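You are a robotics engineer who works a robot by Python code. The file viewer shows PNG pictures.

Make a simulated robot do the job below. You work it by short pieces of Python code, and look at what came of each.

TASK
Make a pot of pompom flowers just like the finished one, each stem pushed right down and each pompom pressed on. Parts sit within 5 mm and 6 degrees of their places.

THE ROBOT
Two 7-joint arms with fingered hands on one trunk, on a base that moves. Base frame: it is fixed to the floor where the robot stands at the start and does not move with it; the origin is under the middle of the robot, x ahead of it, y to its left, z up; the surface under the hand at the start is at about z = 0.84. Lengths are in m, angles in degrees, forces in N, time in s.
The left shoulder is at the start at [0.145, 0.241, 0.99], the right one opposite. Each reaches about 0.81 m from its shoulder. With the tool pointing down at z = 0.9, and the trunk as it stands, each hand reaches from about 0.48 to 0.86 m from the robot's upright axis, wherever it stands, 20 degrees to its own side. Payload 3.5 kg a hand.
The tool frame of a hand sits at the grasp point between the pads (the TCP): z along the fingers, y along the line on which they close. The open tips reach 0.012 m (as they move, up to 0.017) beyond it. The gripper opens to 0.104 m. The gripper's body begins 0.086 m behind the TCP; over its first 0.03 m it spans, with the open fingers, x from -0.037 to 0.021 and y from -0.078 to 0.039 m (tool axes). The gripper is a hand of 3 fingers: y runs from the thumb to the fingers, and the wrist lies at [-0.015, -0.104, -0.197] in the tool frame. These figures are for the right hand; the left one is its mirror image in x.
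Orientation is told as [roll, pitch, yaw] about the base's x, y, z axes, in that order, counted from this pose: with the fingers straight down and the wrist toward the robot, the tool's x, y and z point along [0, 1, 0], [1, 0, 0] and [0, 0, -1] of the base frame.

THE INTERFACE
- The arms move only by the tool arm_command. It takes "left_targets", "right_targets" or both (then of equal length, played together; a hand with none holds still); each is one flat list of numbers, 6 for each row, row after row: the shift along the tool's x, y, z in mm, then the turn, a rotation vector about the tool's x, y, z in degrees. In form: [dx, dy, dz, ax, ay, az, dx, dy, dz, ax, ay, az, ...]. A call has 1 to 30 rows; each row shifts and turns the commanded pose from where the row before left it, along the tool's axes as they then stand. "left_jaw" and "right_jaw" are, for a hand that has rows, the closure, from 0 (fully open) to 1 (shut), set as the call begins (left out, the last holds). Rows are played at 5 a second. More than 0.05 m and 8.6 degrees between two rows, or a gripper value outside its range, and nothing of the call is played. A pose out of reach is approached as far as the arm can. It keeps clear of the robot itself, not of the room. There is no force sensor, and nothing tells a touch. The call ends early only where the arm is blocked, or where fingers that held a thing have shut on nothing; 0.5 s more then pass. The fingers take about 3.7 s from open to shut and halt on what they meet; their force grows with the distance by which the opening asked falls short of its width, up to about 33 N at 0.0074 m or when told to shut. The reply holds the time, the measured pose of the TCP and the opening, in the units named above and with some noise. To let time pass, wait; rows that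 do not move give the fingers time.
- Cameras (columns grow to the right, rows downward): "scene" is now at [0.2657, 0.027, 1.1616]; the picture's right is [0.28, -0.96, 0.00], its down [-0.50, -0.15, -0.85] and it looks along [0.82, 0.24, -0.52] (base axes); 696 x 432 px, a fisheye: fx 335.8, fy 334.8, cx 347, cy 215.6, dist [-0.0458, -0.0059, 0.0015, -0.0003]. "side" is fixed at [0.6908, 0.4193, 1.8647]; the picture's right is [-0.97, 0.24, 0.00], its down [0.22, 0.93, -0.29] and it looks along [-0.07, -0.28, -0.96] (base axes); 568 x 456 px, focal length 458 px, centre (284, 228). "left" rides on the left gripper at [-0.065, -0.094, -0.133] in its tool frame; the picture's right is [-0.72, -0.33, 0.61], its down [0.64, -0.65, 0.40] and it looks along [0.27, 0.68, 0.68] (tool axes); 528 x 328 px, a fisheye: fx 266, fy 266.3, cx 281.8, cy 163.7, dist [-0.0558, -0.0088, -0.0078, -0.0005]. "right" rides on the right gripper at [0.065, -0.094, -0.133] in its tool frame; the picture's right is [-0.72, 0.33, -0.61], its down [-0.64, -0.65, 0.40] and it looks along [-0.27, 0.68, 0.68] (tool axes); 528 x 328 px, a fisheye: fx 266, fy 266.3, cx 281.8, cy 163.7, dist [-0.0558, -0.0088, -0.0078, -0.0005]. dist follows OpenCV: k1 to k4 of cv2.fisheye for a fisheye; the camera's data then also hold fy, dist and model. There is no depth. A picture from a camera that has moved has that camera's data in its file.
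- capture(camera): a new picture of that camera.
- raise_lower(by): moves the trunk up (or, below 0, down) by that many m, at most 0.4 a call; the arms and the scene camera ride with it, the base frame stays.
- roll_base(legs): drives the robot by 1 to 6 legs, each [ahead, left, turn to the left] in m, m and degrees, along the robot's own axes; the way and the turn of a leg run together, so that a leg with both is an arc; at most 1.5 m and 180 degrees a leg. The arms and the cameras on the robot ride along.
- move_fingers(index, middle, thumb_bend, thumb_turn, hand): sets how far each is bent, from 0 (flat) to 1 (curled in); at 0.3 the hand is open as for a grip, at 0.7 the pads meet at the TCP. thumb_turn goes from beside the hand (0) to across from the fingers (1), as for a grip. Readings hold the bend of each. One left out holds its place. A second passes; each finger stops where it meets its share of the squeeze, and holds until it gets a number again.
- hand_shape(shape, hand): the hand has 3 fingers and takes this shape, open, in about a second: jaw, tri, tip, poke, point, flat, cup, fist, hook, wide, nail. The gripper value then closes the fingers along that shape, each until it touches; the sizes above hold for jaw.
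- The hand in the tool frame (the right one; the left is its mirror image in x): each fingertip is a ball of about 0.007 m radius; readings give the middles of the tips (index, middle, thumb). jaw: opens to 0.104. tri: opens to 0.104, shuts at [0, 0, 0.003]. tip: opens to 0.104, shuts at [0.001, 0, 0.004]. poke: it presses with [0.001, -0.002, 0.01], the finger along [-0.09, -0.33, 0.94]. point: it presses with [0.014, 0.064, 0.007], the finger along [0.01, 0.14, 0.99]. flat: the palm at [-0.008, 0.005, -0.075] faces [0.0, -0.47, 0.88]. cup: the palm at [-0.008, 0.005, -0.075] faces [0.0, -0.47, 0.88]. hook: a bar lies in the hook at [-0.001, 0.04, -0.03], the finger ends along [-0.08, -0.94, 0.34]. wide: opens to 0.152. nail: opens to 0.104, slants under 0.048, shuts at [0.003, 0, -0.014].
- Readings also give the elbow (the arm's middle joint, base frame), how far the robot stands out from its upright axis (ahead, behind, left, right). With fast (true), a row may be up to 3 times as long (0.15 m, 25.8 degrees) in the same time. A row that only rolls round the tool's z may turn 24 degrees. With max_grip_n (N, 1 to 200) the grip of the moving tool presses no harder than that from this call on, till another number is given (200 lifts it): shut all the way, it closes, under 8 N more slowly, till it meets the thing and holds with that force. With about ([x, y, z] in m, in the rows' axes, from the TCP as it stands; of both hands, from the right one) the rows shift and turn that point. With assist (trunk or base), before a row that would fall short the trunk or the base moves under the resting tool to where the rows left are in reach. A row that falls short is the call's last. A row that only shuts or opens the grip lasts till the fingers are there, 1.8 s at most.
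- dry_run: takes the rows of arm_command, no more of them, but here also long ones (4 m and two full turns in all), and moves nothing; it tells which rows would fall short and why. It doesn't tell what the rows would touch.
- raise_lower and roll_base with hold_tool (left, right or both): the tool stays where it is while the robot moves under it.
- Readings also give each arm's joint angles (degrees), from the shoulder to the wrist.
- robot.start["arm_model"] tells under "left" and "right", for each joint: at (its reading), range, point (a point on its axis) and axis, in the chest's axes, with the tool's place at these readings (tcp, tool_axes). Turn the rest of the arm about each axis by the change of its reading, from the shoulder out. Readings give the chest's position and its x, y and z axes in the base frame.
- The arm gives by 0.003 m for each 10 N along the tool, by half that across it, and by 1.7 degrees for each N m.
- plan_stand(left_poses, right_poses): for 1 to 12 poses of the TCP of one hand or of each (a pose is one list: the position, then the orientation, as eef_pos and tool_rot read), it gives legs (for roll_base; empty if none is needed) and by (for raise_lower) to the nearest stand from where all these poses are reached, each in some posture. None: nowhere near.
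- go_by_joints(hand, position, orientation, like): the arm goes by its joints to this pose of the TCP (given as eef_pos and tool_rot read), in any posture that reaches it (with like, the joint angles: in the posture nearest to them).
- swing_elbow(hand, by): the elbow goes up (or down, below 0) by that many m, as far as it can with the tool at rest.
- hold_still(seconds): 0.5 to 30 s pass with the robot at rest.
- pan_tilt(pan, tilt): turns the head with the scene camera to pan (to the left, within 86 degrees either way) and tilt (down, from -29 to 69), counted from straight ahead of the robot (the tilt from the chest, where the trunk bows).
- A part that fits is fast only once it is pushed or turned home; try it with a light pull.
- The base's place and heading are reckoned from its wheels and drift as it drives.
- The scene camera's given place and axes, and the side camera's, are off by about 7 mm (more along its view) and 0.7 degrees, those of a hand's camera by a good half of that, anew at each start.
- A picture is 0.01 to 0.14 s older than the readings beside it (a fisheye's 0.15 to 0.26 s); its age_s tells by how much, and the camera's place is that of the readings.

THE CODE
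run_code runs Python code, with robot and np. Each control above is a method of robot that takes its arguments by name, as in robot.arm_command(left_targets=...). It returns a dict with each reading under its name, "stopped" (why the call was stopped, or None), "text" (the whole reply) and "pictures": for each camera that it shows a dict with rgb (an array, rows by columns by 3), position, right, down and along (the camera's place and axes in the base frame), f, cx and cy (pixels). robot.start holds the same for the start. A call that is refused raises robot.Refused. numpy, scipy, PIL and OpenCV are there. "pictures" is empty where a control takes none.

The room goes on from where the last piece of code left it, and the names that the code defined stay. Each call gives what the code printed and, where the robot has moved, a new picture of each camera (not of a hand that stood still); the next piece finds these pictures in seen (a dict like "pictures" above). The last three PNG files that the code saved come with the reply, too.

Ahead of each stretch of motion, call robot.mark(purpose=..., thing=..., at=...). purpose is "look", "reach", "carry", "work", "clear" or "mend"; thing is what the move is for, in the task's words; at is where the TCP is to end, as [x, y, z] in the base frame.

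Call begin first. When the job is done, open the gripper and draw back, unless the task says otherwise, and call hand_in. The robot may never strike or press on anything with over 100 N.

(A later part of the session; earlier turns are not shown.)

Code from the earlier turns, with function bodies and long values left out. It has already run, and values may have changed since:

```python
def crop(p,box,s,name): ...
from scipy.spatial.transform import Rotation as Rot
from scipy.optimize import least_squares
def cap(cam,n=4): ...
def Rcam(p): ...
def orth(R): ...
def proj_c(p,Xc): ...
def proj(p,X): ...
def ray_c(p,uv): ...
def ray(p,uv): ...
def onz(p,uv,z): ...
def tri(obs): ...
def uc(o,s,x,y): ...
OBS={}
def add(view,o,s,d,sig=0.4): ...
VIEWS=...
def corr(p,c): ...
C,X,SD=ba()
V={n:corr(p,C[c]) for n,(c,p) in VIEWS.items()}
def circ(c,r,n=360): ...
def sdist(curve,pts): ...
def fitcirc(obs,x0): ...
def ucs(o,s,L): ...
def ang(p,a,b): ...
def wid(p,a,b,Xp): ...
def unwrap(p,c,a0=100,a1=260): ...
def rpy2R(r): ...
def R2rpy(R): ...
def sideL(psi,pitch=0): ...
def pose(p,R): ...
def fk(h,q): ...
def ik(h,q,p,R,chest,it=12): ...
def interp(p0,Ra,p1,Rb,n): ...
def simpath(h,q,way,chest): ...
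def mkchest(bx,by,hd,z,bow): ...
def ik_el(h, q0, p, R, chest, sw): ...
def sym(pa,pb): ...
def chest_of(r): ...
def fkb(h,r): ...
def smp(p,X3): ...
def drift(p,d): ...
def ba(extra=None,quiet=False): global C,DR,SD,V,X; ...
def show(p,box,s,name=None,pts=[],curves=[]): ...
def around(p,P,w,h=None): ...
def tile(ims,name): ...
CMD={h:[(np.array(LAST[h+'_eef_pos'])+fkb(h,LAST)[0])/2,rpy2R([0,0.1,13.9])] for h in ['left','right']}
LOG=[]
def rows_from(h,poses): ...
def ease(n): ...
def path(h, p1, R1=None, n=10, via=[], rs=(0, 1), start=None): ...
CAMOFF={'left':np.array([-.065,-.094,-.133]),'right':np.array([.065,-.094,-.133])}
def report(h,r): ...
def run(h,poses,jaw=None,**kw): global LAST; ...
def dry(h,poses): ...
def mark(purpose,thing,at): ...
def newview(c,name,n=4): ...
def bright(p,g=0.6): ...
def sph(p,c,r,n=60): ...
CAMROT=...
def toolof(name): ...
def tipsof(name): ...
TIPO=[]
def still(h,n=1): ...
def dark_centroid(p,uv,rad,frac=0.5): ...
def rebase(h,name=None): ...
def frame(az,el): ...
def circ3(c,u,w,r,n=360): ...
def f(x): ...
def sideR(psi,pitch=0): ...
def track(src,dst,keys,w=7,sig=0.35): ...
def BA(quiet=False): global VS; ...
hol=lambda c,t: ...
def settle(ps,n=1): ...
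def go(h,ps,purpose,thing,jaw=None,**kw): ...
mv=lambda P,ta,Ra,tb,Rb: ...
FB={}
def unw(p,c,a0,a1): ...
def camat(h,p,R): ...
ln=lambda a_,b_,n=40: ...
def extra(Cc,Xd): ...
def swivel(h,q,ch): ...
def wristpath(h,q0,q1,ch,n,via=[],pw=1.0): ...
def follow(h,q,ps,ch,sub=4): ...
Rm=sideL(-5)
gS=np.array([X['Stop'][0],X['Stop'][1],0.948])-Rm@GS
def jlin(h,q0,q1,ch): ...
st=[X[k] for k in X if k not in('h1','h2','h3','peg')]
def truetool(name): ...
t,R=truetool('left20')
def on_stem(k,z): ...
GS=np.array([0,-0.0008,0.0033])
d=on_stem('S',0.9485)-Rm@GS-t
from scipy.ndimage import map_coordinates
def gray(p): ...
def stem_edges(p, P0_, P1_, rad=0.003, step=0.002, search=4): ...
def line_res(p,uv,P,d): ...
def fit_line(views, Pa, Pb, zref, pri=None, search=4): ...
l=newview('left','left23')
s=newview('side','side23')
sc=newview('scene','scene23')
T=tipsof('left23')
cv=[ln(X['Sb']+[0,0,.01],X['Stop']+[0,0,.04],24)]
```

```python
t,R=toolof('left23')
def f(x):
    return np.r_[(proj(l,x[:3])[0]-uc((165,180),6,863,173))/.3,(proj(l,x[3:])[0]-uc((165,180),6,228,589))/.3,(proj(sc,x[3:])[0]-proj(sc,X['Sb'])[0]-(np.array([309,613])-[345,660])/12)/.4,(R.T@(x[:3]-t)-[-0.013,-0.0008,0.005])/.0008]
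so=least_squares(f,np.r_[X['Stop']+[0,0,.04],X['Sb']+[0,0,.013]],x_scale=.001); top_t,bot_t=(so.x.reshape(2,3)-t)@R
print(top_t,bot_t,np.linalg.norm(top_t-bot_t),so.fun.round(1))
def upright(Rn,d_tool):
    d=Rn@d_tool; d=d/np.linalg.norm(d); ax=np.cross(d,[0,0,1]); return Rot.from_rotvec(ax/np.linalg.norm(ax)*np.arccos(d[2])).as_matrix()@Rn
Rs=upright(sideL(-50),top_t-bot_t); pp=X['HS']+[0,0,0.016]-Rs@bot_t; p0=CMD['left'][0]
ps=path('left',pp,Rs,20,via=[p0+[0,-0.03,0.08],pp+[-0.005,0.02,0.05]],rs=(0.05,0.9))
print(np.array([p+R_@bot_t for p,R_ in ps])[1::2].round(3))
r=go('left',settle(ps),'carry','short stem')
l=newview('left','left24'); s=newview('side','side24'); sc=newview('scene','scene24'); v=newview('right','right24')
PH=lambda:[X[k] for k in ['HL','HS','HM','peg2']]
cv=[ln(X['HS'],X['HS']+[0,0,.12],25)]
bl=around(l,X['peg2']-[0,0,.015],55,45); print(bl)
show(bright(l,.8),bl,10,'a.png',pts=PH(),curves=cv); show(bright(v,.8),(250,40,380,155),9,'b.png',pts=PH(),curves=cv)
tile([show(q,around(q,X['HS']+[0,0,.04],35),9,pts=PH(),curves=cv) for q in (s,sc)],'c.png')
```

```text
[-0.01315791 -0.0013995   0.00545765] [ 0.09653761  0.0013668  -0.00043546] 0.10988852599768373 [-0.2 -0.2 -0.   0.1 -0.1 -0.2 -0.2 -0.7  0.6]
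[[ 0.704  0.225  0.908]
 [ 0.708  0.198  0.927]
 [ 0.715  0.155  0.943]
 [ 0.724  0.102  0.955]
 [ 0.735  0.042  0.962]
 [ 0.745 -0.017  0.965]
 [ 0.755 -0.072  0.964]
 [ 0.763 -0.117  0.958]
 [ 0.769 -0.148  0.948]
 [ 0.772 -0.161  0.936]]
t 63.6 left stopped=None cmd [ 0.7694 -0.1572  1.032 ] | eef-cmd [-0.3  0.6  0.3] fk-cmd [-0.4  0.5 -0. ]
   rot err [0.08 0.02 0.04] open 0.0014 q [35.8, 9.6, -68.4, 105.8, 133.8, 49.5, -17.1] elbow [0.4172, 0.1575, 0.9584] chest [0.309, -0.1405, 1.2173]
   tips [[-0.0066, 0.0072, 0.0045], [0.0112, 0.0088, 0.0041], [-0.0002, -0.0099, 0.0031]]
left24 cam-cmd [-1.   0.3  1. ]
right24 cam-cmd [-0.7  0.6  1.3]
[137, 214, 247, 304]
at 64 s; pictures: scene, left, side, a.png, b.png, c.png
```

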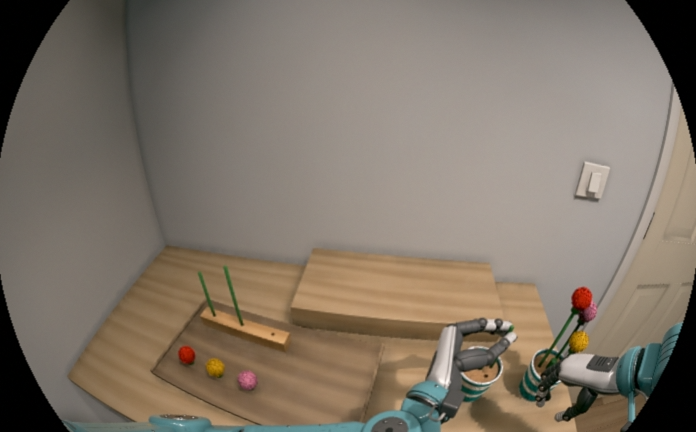

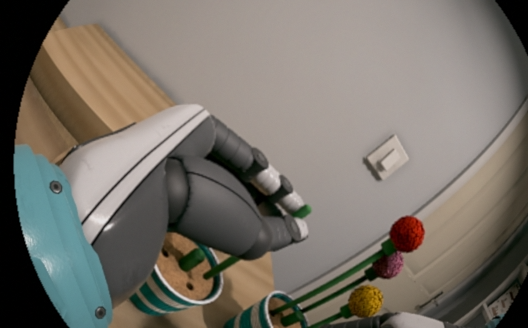

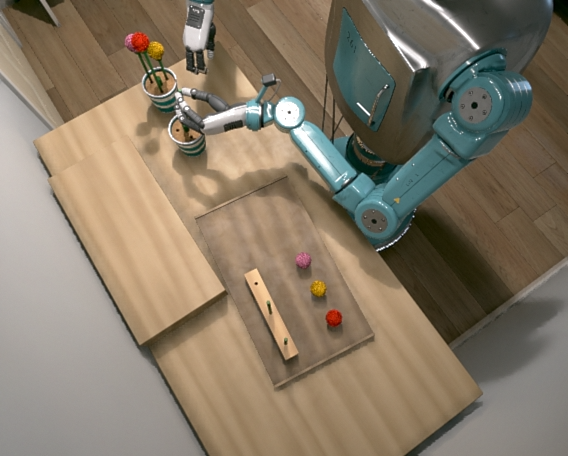

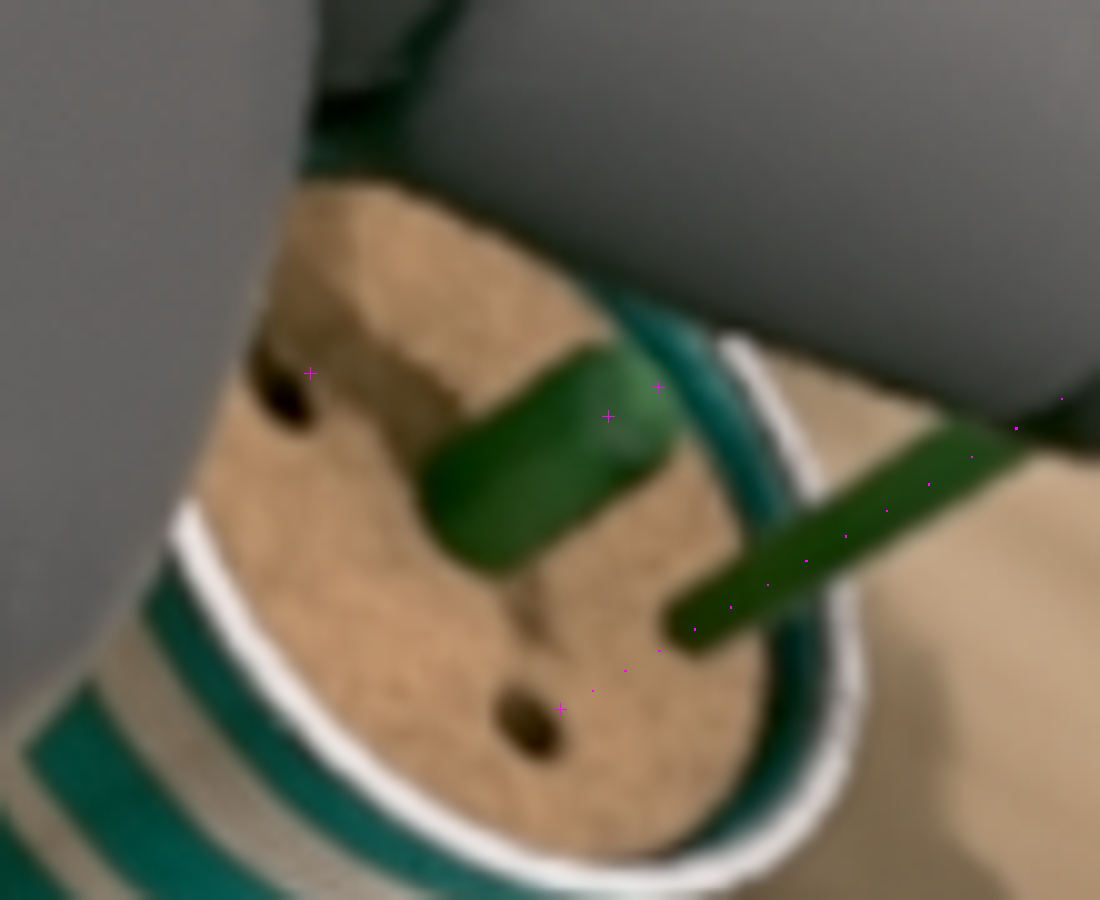

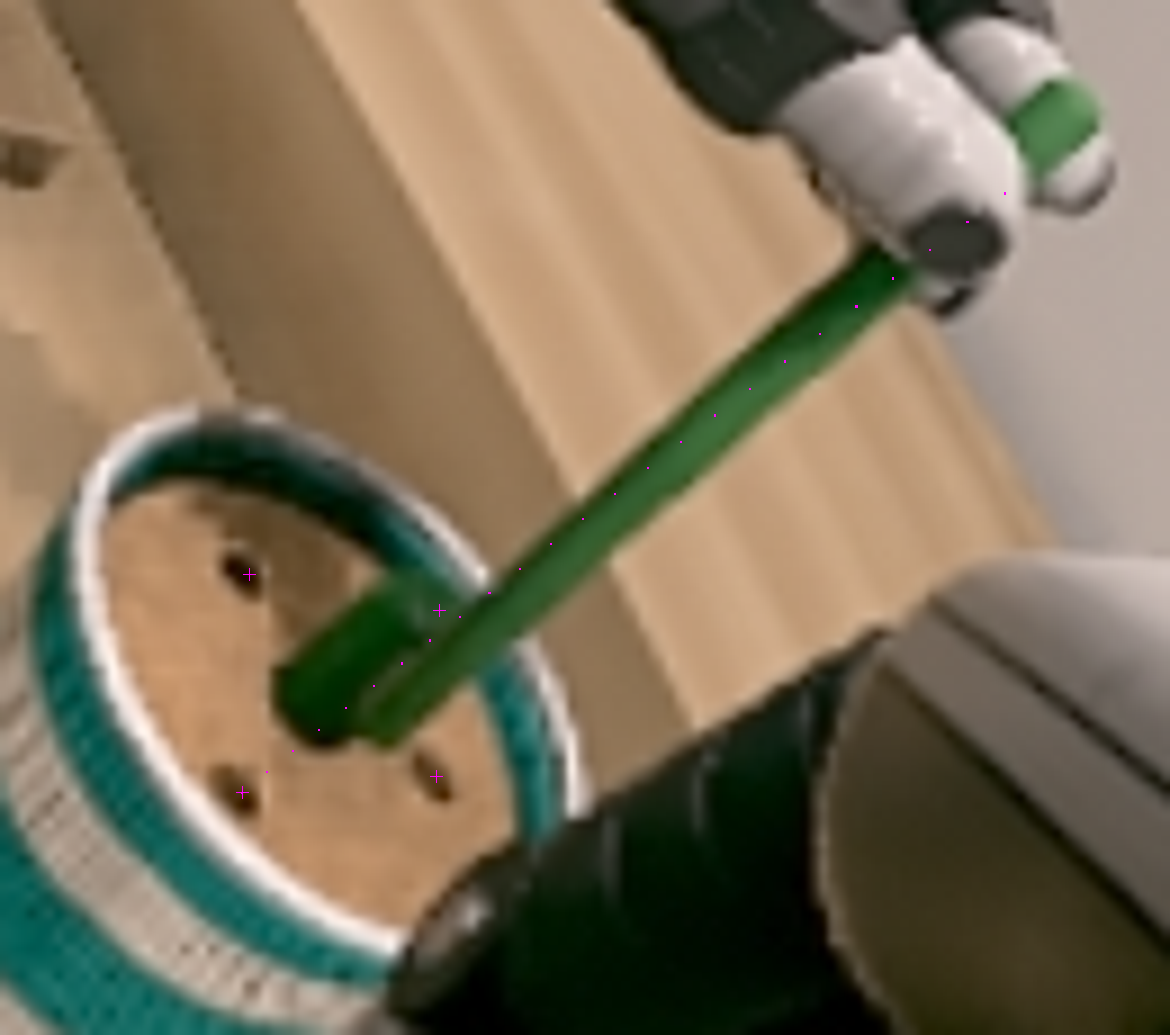

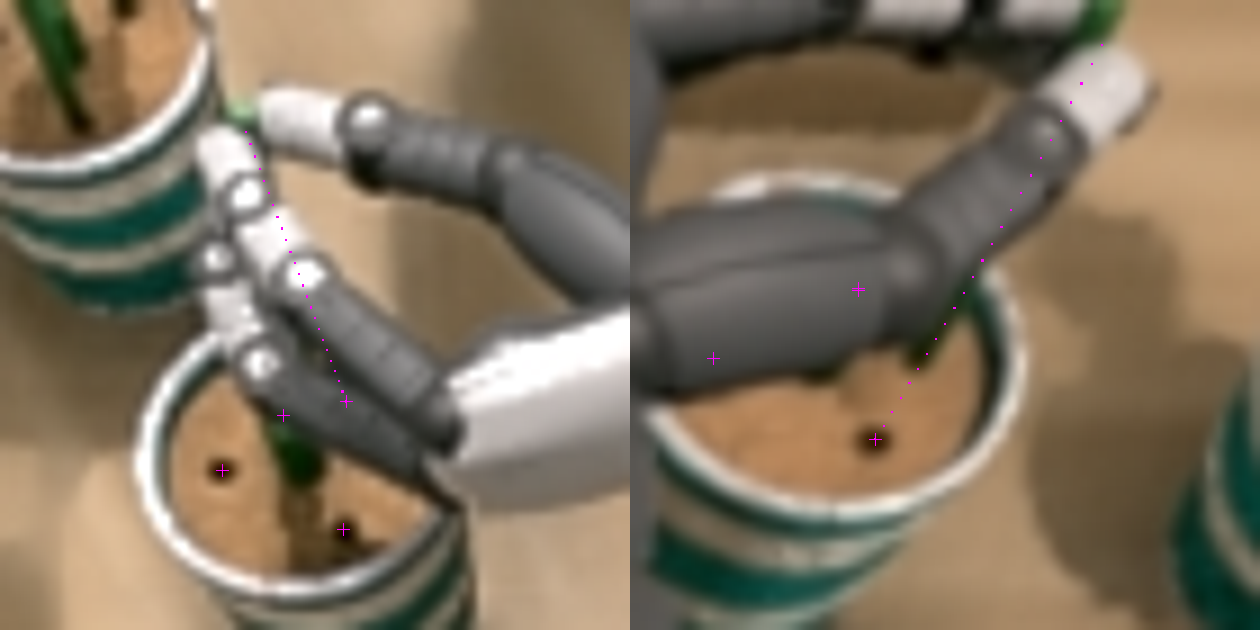

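```python
def hole_uv(p,uv0,P,rad=0.0035):
    # centre of a hole by fitting its outline to the brightness edge
    g=np.log(p.get('rgbf',p['rgb']).astype(float)[...,0]+25); c=proj(p,P)[0]; ci=proj(p,circ(P,rad*0.62,36))-c; co=proj(p,circ(P,rad*1.38,36))-c
    sm=lambda q:map_coordinates(g,[q[:,1],q[:,0]],order=3,prefilter=False)
    best=max(((sm(co+uv0+[dx,dy])-sm(ci+uv0+[dx,dy])).mean(),dx,dy) for dx in np.arange(-1.5,1.51,.1) for dy in np.arange(-1.5,1.51,.1))
    return uv0+np.array(best[1:])
add('left24',bl[:2],10,dict(HS=(529,723),HL=(280,393),peg2=(636,400)),0.3)
add('right24',(250,40),9,dict(HL=(242,574),HS=(236,791),HM=(432,776)),0.3)
for vn in ['left24','right24','right19']:
    for k in ['HS','HL','HM']:
        for n_,uv,_ in OBS[k]:
            if n_==vn: print(vn,k,uv.round(2),(hole_uv(V[vn],uv,X[k])-uv).round(2))
show(bright(l,.8),(275,190,435,320),7,'a.png',pts=list(FB.values()))
a_,b_=[VIEWS[k][1]['rgb'] for k in ('left23','left24')]
tile([show(dict(l,rgb=q),(195,195,320,290),6) for q in (a_,b_)],'b.png')
BA()
for k in ['HS','HM','HL','peg2']: print(k,X[k].round(4),[(n_,(proj(V[n_],X[k])[0]-uv).round(1).tolist()) for n_,uv,_ in OBS[k]])
l,v,sc,s=[V[k+'24'] for k in ['left','right','scene','side']]
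t,R=truetool('left24'); print(t,CMD['left'][0])
P,dd,D=fit_line([(l,0.941,0.966,.3),(l,1.037,1.042,.3),(v,0.962,1.018,.3)],t+R@bot_t,t+R@top_t,X['HS'][2]); print('offset at hole',((P-X['HS'])*1e3).round(2))
```

```text
left24 HS [189.4 285.8] [0.1 0.3]
left24 HL [164.5 252.8] [0.3 0.2]
right24 HS [275.72 127.39] [0.  0.3]
right24 HL [276.39 103.28] [-0.1  0. ]
right24 HM [297.5  125.72] [0.2 0.5]
right19 HS [276.  127.7] [0.  0.3]
right19 HL [276.7 103.5] [0.  0.2]
right19 HM [297.6 126. ] [0.2 0.4]
rms 0.54 drift [-0.   0.2 -1.3]
scene [ 1.5 -5.4  8.7] [ 0.18  1.11 -0.1 ] sd [1.  0.8 0.7] [0.1  0.1  0.07]
side [1.4 2.7 3.5] [ 0.17  0.03 -0.32] sd [2.3 2.4 1.8] [0.14 0.13 0.11]
left [-0.4  0.   1.5] [0.08 0.28 0.04] sd [0.5 0.5 0.9] [0.1  0.1  0.09]
right [ 4.2 -0.6  7.5] [-0.29  0.1   0.17] sd [0.6 0.7 1.1] [0.13 0.12 0.09]
  outlier ri3 right0 [0.5 1.9]
HS [ 0.7714 -0.161   0.9186] [('right19', [-0.0, -0.0]), ('side19', [0.1, 0.1]), ('scene19', [-0.1, -0.0]), ('left24', [0.3, 0.0]), ('right24', [0.0, -0.0])]
HM [ 0.8057 -0.1488  0.9187] [('right19', [0.0, 0.0]), ('side19', [-0.0, 0.0]), ('right24', [-0.1, -0.0])]
HL [ 0.778  -0.1252  0.9187] [('right19', [-0.0, 0.1]), ('side19', [0.1, -0.1]), ('scene19', [-0.1, 0.3]), ('left24', [0.2, -0.3]), ('right24', [0.1, 0.0])]
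peg2 [ 0.7851 -0.1454  0.9441] [('right19', [0.0, -0.2]), ('side19', [-0.4, -0.2]), ('scene19', [0.1, -0.0]), ('left24', [-0.3, 0.1])]
[ 0.76936198 -0.15695063  1.03376811] [ 0.76944146 -0.15718153  1.03200147]
  line [ 0.778  -0.1631  0.9186] tilt [-3.71  1.41] [(6, 5.9, 0.01, 0.09), (2, 6.6, -1.51, 1.95), (27, 6.7, -0.0, 0.06)]
offset at hole [ 6.69 -2.02  0.  ]
at 64 s; pictures: a.png, b.png
```

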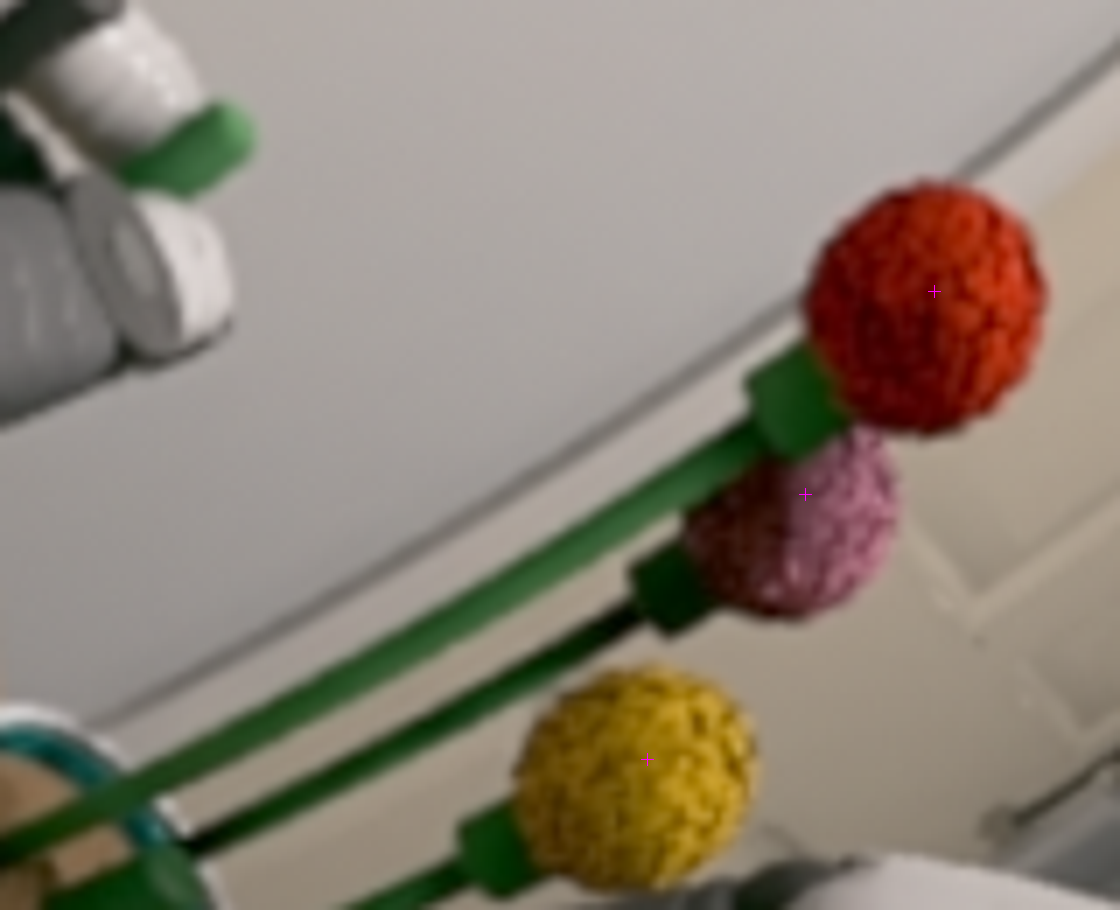

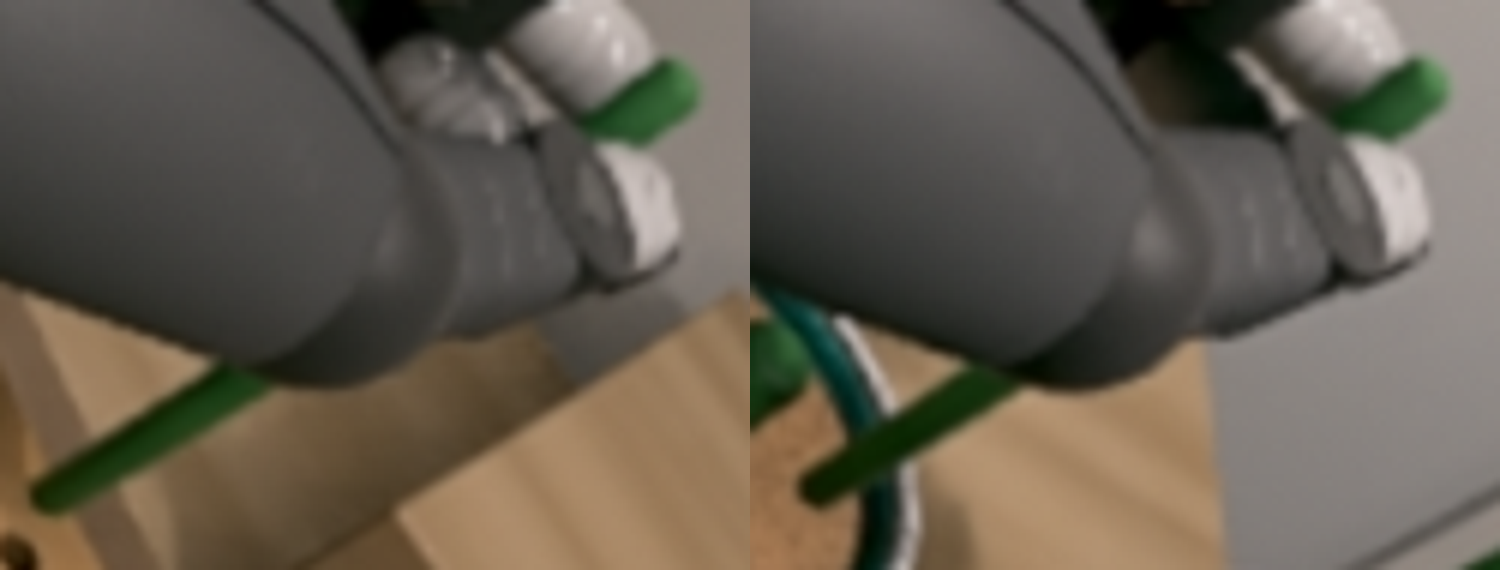

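```python
def end_extreme(p,E_,d,t,rad=0.003):
    u_=np.cross(d,[1,0,0.]); u_/=np.linalg.norm(u_); return (proj(p,circ3(E_,u_,np.cross(d,u_),rad*0.85,24))@t).max()
def end_meas(p,E_,dout,search=4):
    c=proj(p,E_)[0]; t=proj(p,E_+dout*1e-3)[0]-c; t/=np.linalg.norm(t); nr=np.array([-t[1],t[0]])
    s0=end_extreme(p,E_,dout,t)-c@t; s_=np.arange(s0-search-2,s0+search+2,.1); pts=c+s_[:,None]*t; g=p.get('rgbf',p['rgb']).astype(float)[...,0]*.5+gray(p)*.5
    Y=np.mean([map_coordinates(g,[pts[:,1]+k*nr[1],pts[:,0]+k*nr[0]],order=1,mode='nearest') for k in(-.7,0,.7)],0); dY=np.convolve(np.gradient(Y),np.hanning(25),'same'); dY[np.abs(s_-s0)>search]=0
    i=np.argmax(dY); return t,c@t+s_[i],dY[i]
def fit_stem(bot,top,Ln,lines,ends,pts=[],grip=None,search=4):
    for it in range(2):
        d=(top-bot)/np.linalg.norm(top-bot); sr=search if it==0 else 2
        D=[(p,stem_edges(p,bot+d*a_,bot+d*b_,search=sr,step=.0015),sg) for p,a_,b_,sg in lines]
        EM=[(p,w_,end_meas(p,bot if w_<0 else bot+d*Ln,d*w_,sr),sg) for p,w_,sg in ends] if it else []
        def f(x,show_=False):
            dd=np.r_[x[3:],1]; dd/=np.linalg.norm(dd); b=x[:3]
            r1=[line_res(p,e[:,:2],b,dd)/(sg*np.sqrt(max(len(e)/4,1))) for p,e,sg in D if len(e)]
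            r2=[[(end_extreme(p,b if w_<0 else b+dd*Ln,dd,m[0])-m[1])/sg] for p,w_,m,sg in EM]
            r3=[(proj(p,b if w_<0 else b+dd*Ln)[0]-uv)/sg for p,w_,uv,sg in pts]
            r4=[(b+dd*Ln-top)/.003]
            if show_: print('  lines',[(len(e),round(float(np.mean(line_res(p,e[:,:2],b,dd))),2),round(float(np.std(line_res(p,e[:,:2],b,dd))),2)) if len(e) else None for p,e,sg in D],'ends',np.round(r2,1).ravel(),'pts',np.round(r3,1).ravel())
            return np.concatenate(r1+r2+r3+r4)
        so=least_squares(f,np.r_[bot,d[:2]/d[2]],x_scale=[.001]*3+[.01]*2,loss='soft_l1'); bot=so.x[:3]; d=np.r_[so.x[3:],1]; d/=np.linalg.norm(d); top=bot+d*Ln
    f(so.x,True); print('  bot',bot.round(4),'top',top.round(4),'tilt',np.degrees(d[:2]).round(2))
    return bot,top
def local(name,keys,search=0):
    # shift a view so that the given holes fall where they are seen
    q=dict(V[name])
    for it in range(3):
        uv=[hole_uv(q,proj(q,X[k])[0],X[k]) for k in keys]
        def f(x): return np.r_[np.concatenate([proj(dict(q,position=q['position']+x),X[k])[0]-u_ for k,u_ in zip(keys,uv)])/.2,x/.001]
        so=least_squares(f,np.zeros(3),x_scale=.001); q['position']=q['position']+so.x
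    print(' ',name,'shift',((q['position']-V[name]['position'])*1e3).round(1),'res',(so.fun[:-3]*.2).round(1)); return q
for k in ['HS','HM','HL']:
    OBS[k]=[(n_,hole_uv(V[n_],uv,X[k]) if n_[:4] in('left','righ') else uv,0.2 if n_[:4] in('left','righ') else sg) for n_,uv,sg in OBS[k]]
add('left24',(275,190),7,dict(Fred=(926,308),Fyel=(637,779),tmpS=(228,126)),0.35); add('right24',(250,40),9,dict(tmpS=(1077,101)),0.4)
add('side0',(115,22),8,dict(Fyel=(323,227))); add('scene2',(520,275),10,dict(Fyel=(594,658),Fred=(625,228)))
BA(True)
l,v=local('left24',['HS','HL']),local('right24',['HS','HL','HM']); t,R=truetool('left24')
TOPUV=uc((275,190),7,228,126)
bot,top=fit_stem(t+R@bot_t+[.004,-.001,0],t+R@top_t,0.110,[(l,.003,.029,.2),(v,.026,.083,.2)],[(l,-1,.4),(v,1,.5),(v,-1,.6)],[(l,1,TOPUV,.4)])
print('bot-hole',((bot-X['HS'])*1e3).round(1),'in hand',((bot-t)@R).round(4),((top-t)@R).round(4),(t-CMD['left'][0]).round(4))
def align(bot,top,target,h='left',k=1.0):
    d=(top-bot)/np.linalg.norm(top-bot); ax=np.cross(d,[0,0,1]); Q=Rot.from_rotvec(ax*k).as_matrix(); p,R=CMD[h]
    return target+Q@(p-bot),Q@R
p1,R1=align(bot,top,X['HS']+[0,0,0.004]); print((p1-CMD['left'][0]).round(4))
```

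```text
rms 0.57 drift [-0.1  0.  -1. ]
  outlier rk4 scene2 [-0.8  0.1]
  outlier ri3 right0 [0.6 1.9]
  left24 shift [-0.1 -0.   0.3] res [ 0.1 -0.  -0.1  0. ]
  right24 shift [ 0.2  0.1 -0.1] res [-0.   0.1  0.1 -0.  -0.  -0. ]
  lines [(9, -0.02, 0.13), (38, 0.02, 0.12)] ends [-3.7 -3.1 -1.9] pts [-0.2  0.2]
  bot [ 0.7767 -0.163   0.9393] top [ 0.7704 -0.1603  1.0491] tilt [-3.28  1.42]
bot-hole [ 4.8 -1.3 21.2] in hand [0.0963 0.0043 0.0047] [-0.0136 -0.0012  0.0042] [-0.0006  0.0002  0.0033]
[ 0.0005 -0.001  -0.0168]
at 64 s; pictures: none, as the robot has not moved
```

```python
LS=0.112
bot,top=fit_stem(bot,top,LS,[(l,.003,.029,.2),(v,.026,.083,.2)],[(l,-1,.4),(v,1,.5),(v,-1,.6)],[(l,1,TOPUV,.4)])
p1,R1=align(bot,top,X['HS']+[0,0,0.004])
r=go('left',settle(path('left',p1,R1,5)),'carry','short stem')
newview('left','left25'); newview('right','right25')
def shifted(name,ref,keys):
    return local(name,keys)
l,v=V['left25'],V['right25']
b0=X['HS']+[0,0,0.004]; cv=[ln(X['HS'],X['HS']+[0,0,.12],25)]+[circ(X[k],.0035,16) for k in ['HS','HL','HM']]
show(bright(l,.8),around(l,X['peg2']-[0,0,.015],55,45),10,'a.png',curves=cv); show(bright(v,.8),(250,40,380,155),9,'b.png',curves=cv)
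```

```text
lines [(9, 0.0, 0.1), (38, 0.02, 0.08)] ends [-1.3 -2.8  0.3] pts [0.3 0. ]
  bot [ 0.7769 -0.163   0.9375] top [ 0.7702 -0.1603  1.0493] tilt [-3.45  1.43]
t 65.0 left stopped=None cmd [ 0.77   -0.1582  1.017 ] | eef-cmd [-1.   0.2  0.1] fk-cmd [-1.4  0.1  0.4]
   rot err [ 0.   -0.21  0.11] open 0.0012 q [36.0, 9.7, -69.0, 105.7, 137.5, 51.0, -19.6] elbow [0.4141, 0.158, 0.959] chest [0.3088, -0.1405, 1.2173]
   tips [[-0.005, 0.0066, 0.0035], [0.0116, 0.0081, 0.0047], [-0.0021, -0.01, 0.0044]]
left25 cam-cmd [-3.1 -0.8  0.8]
right25 cam-cmd [-0.9  0.6  1.3]
at 65 s; pictures: scene, left, side, a.png, b.png
```

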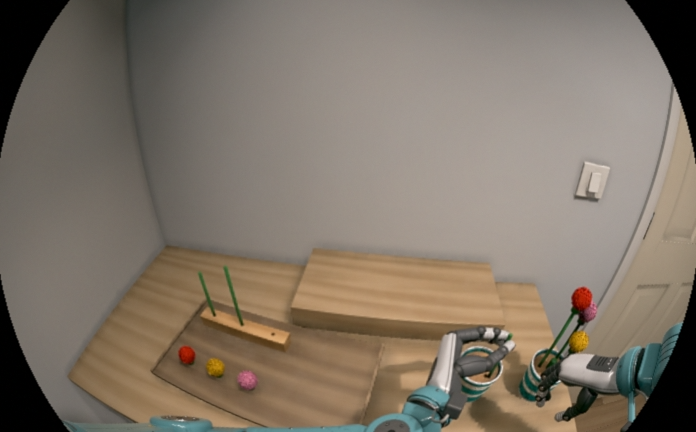

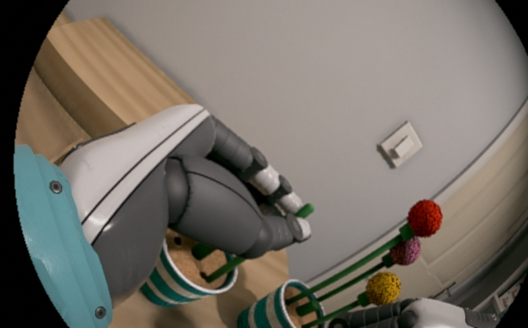

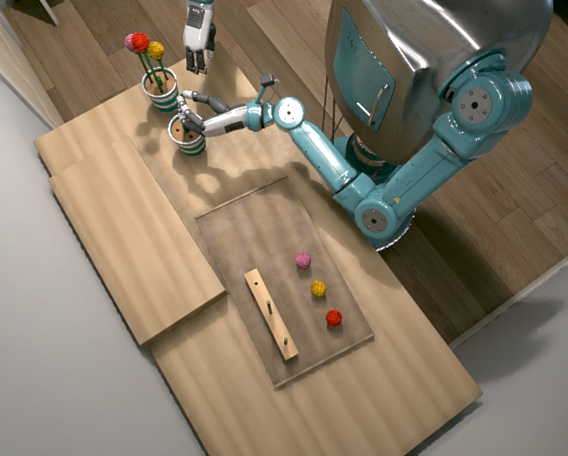

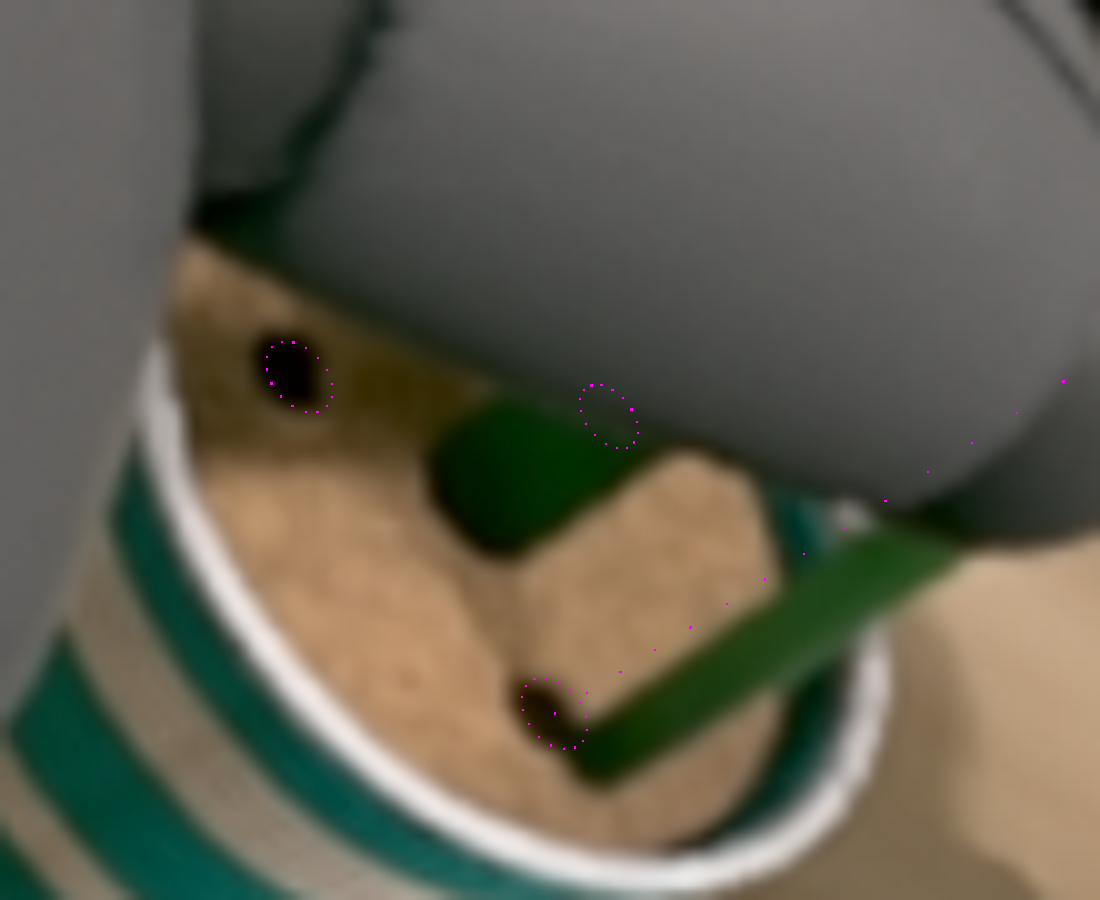

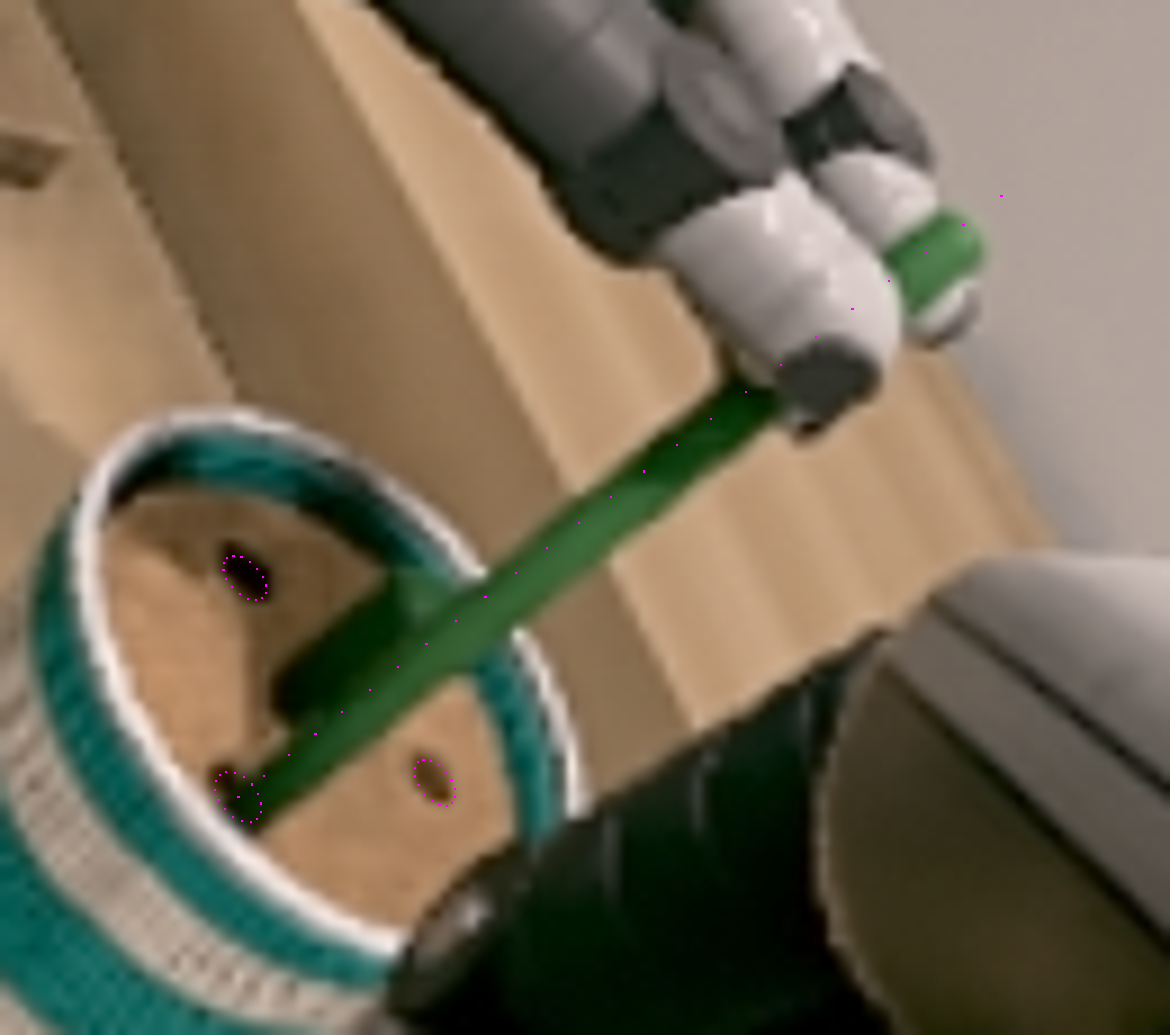

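```python
l,v=local('left25',['HL']),local('right25',['HL','HM']); t,R=toolof('left25'); t=t+l['position']-V['left25']['position']
b0=tri([(l,uc(around(V['left25'],X['peg2']-[0,0,.015],55,45)[:2],10,597,757)),(v,uc((250,40),9,250,812))]); print(b0)
bot,top=fit_stem(b0[0],np.array([.771,-.162,1.034]),LS,[(l,.006,.029,.2),(v,.04,.083,.2)],[(l,-1,.6),(v,1,.5),(l,1,.5)])
print('bot-hole',((bot-X['HS'])*1e3).round(1),'in hand',((bot-t)@R).round(4),((top-t)@R).round(4),(t-CMD['left'][0]).round(4))
tile([show(bright(V[k],.7),(190,160,325,295),6) for k in ('left24','left25')],'a.png')
print([ (x[2]['clock'],x[2]['left_bend'],x[2]['left_opening']) for x in LOG[-7:]])
sc=newview('scene','scene25'); s=newview('side','side25')
tile([show(bright(q,.7),around(q,X['HS']+[0,0,.04],35),9,curves=[ln(bot,top,15)]) for q in (s,sc)],'b.png')
```

```text
left25 shift [ 0.2 -1.1  0.3] res [0. 0.]
  right25 shift [-0.7 -1.3  0.7] res [-0.3  0.1  0.3 -0.1]
(array([ 0.76940977, -0.16727483,  0.92153052]), [array([ 0.29, -0.32]), array([-0.49,  0.09])])
  lines [(10, -0.05, 0.28), (26, 0.01, 0.12)] ends [-1.1 -0.3 -0.1] pts []
  bot [ 0.7685 -0.1677  0.9212] top [ 0.7734 -0.1619  1.033 ] tilt [2.48 2.95]
bot-hole [-3.3 -6.   3.1] in hand [0.0976 0.001  0.0066] [-0.0144  0.0026  0.0052] [-0.0025 -0.0019  0.0017]
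[(54.8, [0.66, 0.64, 0.64, 1.0], 0.0159), (56.3, [0.68, 0.69, 0.69, 1.0], 0.0016), (56.7, [0.68, 0.69, 0.69, 1.0], 0.0014), (57.9, [0.69, 0.69, 0.69, 1.0], 0.0013), (59.3, [0.69, 0.69, 0.69, 1.0], 0.0013), (63.6, [0.69, 0.68, 0.69, 1.0], 0.0014), (65.0, [0.7, 0.69, 0.69, 1.0], 0.0012)]
at 65 s; pictures: a.png, b.png
```

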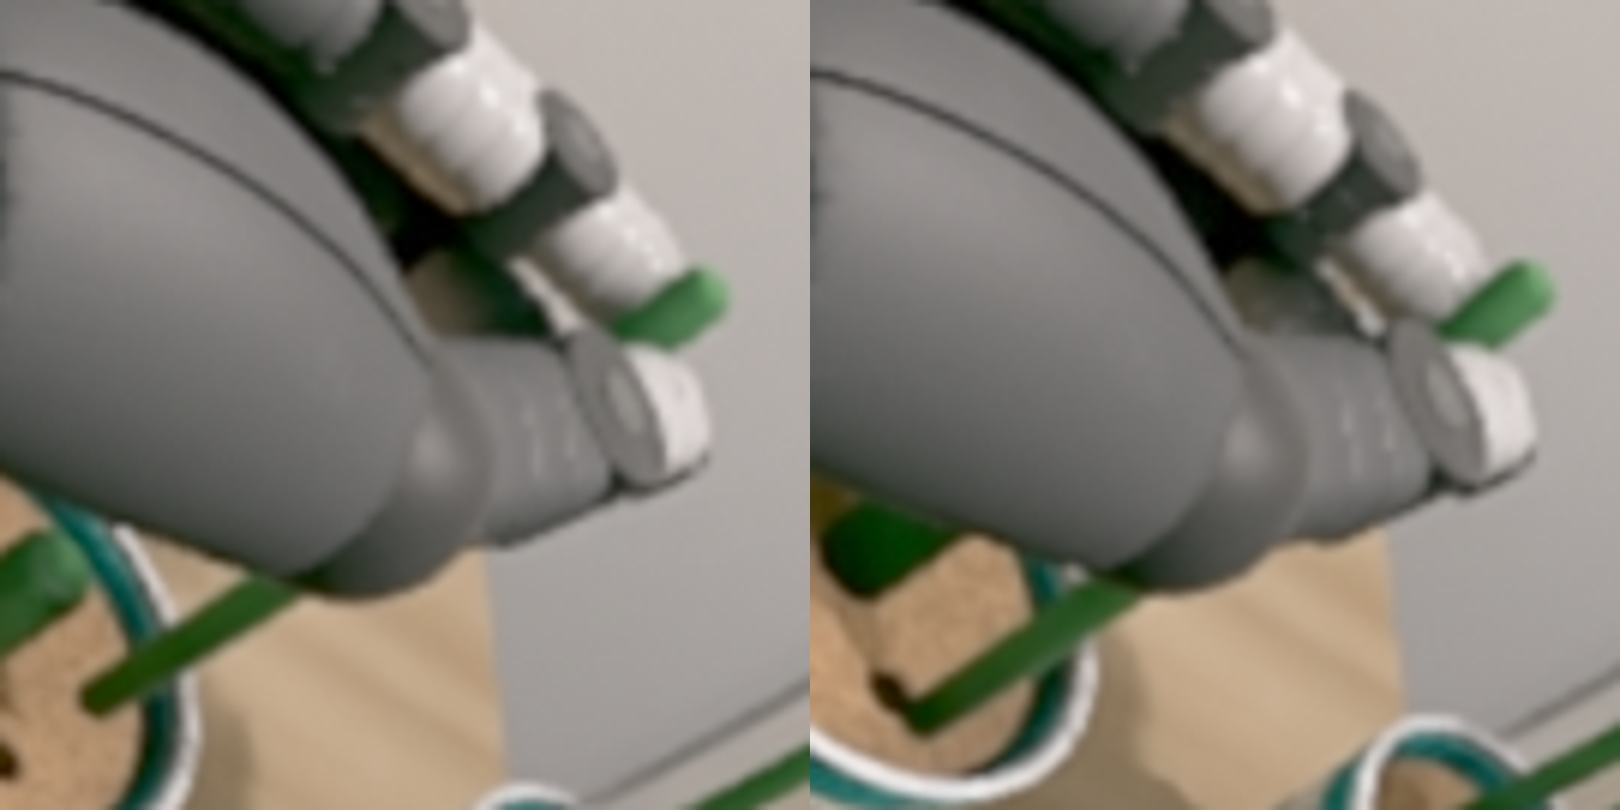

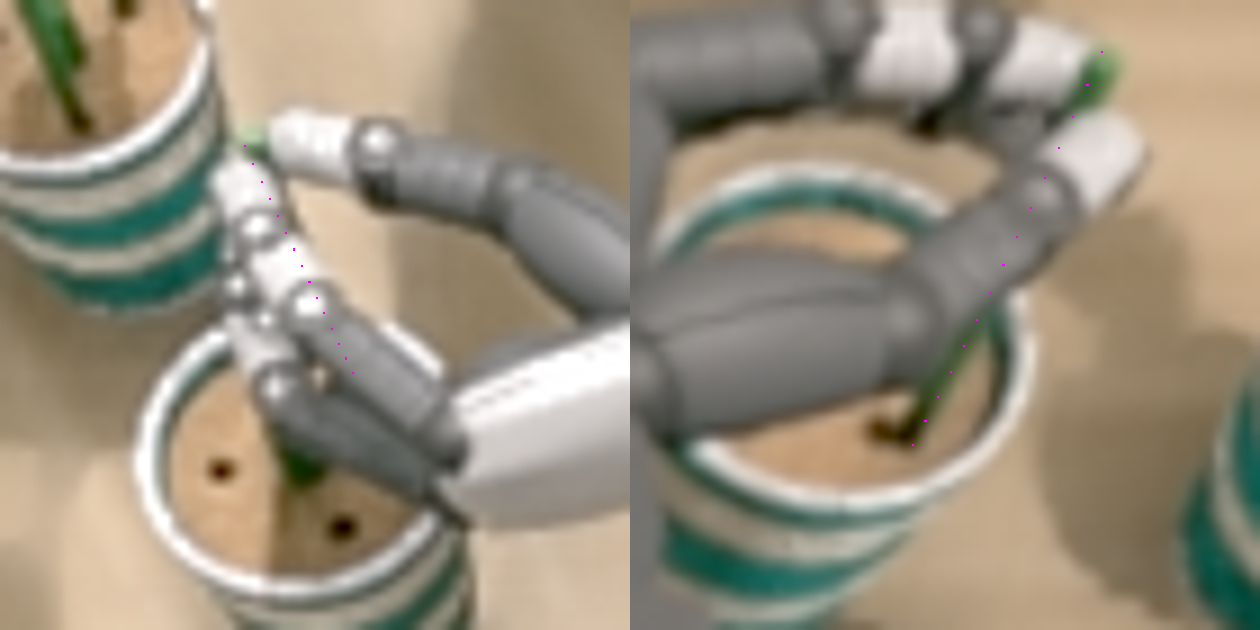

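```python
def rim_pts(p,c,r_,search=3.5,step=4):
    im=p.get('rgbf',p['rgb']).astype(float); g=np.minimum(im[...,0],im[...,2]); out=[]
    Cc=circ(c,r_,360); uv=proj(p,Cc)
    for i in range(0,360,step):
        t=uv[(i+1)%360]-uv[i-1]; t/=np.linalg.norm(t); nr=np.array([-t[1],t[0]]); c0=uv[i]
        if not(6<c0[0]<g.shape[1]-6 and 6<c0[1]<g.shape[0]-6): continue
        hw=0.0016*p['f']/np.linalg.norm(Cc[i]-p['position']); s_=np.arange(-search-hw-3,search+hw+3,.1); pts=c0+s_[:,None]*nr
        Y=np.mean([map_coordinates(g,[pts[:,1]+k*t[1],pts[:,0]+k*t[0]],order=1) for k in(-1,0,1)],0)
        I=lambda x:np.interp(x,s_,Y); sc_=np.minimum(Y-I(s_-hw-1.5),Y-I(s_+hw+1.5)); sc_[np.abs(s_)>search]=-9; j=np.argmax(sc_)
        if sc_[j]<0.3*Y[j] or sc_[j]<25: continue
        e=[]
        for sg in(-1,1):
            lv=(Y[j]+I(s_[j]+sg*(hw+1.8)))/2; k=j
            while 0<k<len(Y)-1 and Y[k]>lv: k+=sg
            e.append(s_[k])
        if abs(e[1]-e[0]-2*hw)>1.5: continue
        out.append(c0+nr*np.mean(e))
    return np.array(out)
def robust_circ(obs,x0):
    so=least_squares(lambda x:np.concatenate([sdist(proj(p,circ(x[:3],x[3])),pts) for p,pts in obs])/.25,x0,x_scale=.001,loss='soft_l1'); return so.x,[(len(pts),round(float(np.std(sdist(proj(p,circ(so.x[:3],so.x[3])),pts))),2)) for p,pts in obs]
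hc=(X['HS']+X['HM']+X['HL'])/3; rim=np.r_[hc[:2],hc[2]+.008,.0392]
for _ in range(2): rim,e=robust_circ([(V[k],rim_pts(V[k],rim[:3],rim[3])) for k in ['right19','left24','side19','scene19','right24']],rim)
print(rim.round(4),e,hc.round(4))
def local(name,holes={},base=None):
    q=dict(V[name]); p0_=q['position'].copy()
    for it in range(2):
        pts=rim_pts(q,rim[:3],rim[3],search=5 if it==0 else 2.5,step=3)
        def f(x):
            qq=dict(q,position=p0_+x)
            return np.concatenate([sdist(proj(qq,circ(rim[:3],rim[3])),pts)/.5,x/.001]+[(proj(qq,X[k])[0]-u_)/.3 for k,u_ in holes.items()])
        so=least_squares(f,q['position']-p0_,x_scale=.001,loss='soft_l1'); q['position']=p0_+so.x
    print(' ',name,'shift',(so.x*1e3).round(1),len(pts),'rms',(np.std(so.fun[:len(pts)])*.5).round(2)); return q
for n_,b_,t_ in [('24',[.7769,-.163,.9375],[.7702,-.1603,1.0493]),('25',[.7685,-.1677,.9212],[.7734,-.1619,1.033])]:
    l,v=local('left'+n_),local('right'+n_); t,R=toolof('left'+n_); t=t+l['position']-corr(VIEWS['left'+n_][1],C['left'])['position']
    for Ln in (.112,.115):
        bot,top=fit_stem(np.array(b_),np.array(t_),Ln,[(l,.006,.029,.2),(v,.026 if n_=='24' else .04,.083,.2)],[(l,-1,.5),(v,1,.5),(l,1,.5)]+([(v,-1,.5)] if n_=='24' else []))
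        print('bot-hole',((bot-X['HS'])*1e3).round(1),'in hand',((bot-t)@R).round(4),((top-t)@R).round(4),(t-VIEWS['left'+n_][1]['cmd'][0]).round(4))
cv=[ln(bot,top,25),circ(rim[:3],rim[3],60),circ(bot,.003,12)]+[circ(X[k],.0035,16) for k in ['HS','HL','HM']]
tile([show(bright(l,.6),around(l,X['HS'],40,40),10,curves=cv),show(bright(v,.6),around(v,X['HS']+[0,0,.01],33,33),12,curves=cv)],'a.png')
```

```text
[ 0.7845 -0.1455  0.9279  0.0393] [(74, 0.67), (48, 0.44), (87, 0.11), (85, 0.12), (71, 0.9)] [ 0.7856 -0.1456  0.9182]
  left24 shift [0.2 0.1 0.1] 63 rms 0.28
  right24 shift [-0.4 -0.5  0.5] 90 rms 0.36
  lines [(7, -0.02, 0.11), (37, 0.02, 0.1)] ends [-2.2 -1.8 -0.2 -1. ] pts []
  bot [ 0.777  -0.1629  0.9382] top [ 0.7706 -0.16    1.05  ] tilt [-3.27  1.47]
bot-hole [ 5.2 -1.2 20.1] in hand [0.0973 0.0045 0.0049] [-0.0145 -0.0011  0.0043] [-0.0005  0.0003  0.0033]
  lines [(7, 0.01, 0.06), (37, -0.0, 0.08)] ends [ 0.2 -0.6  1.5  1.5] pts []
  bot [ 0.7778 -0.1629  0.9362] top [ 0.7693 -0.1608  1.0508] tilt [-4.26  1.06]
bot-hole [ 6.  -1.2 18. ] in hand [0.0994 0.0052 0.0053] [-0.0153 -0.0026  0.004 ] [-0.0005  0.0003  0.0033]
  left25 shift [ 0.6 -0.2  0.7] 57 rms 0.21
  right25 shift [ 0.3 -0.3  0.1] 92 rms 0.13
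  lines [(10, -0.01, 0.06), (25, 0.01, 0.17)] ends [-2.1  0.3 -0.9] pts []
  bot [ 0.7695 -0.1666  0.9214] top [ 0.7727 -0.1627  1.0333] tilt [1.65 2.  ]
bot-hole [-2.3 -5.   3.3] in hand [0.0977 0.0015 0.0069] [-0.0143  0.0007  0.0059] [-0.0022 -0.0009  0.0021]
  lines [(12, 0.0, 0.06), (23, -0.01, 0.1)] ends [ 0.5  0.7 -0.2] pts []
  bot [ 0.7703 -0.1668  0.919 ] top [ 0.7714 -0.1634  1.0339] tilt [0.53 1.71]
bot-hole [-1.5 -5.1  0.8] in hand [0.1001 0.0022 0.0076] [-0.0148 -0.0008  0.0055] [-0.0022 -0.0009  0.0021]
at 65 s; pictures: a.png
```

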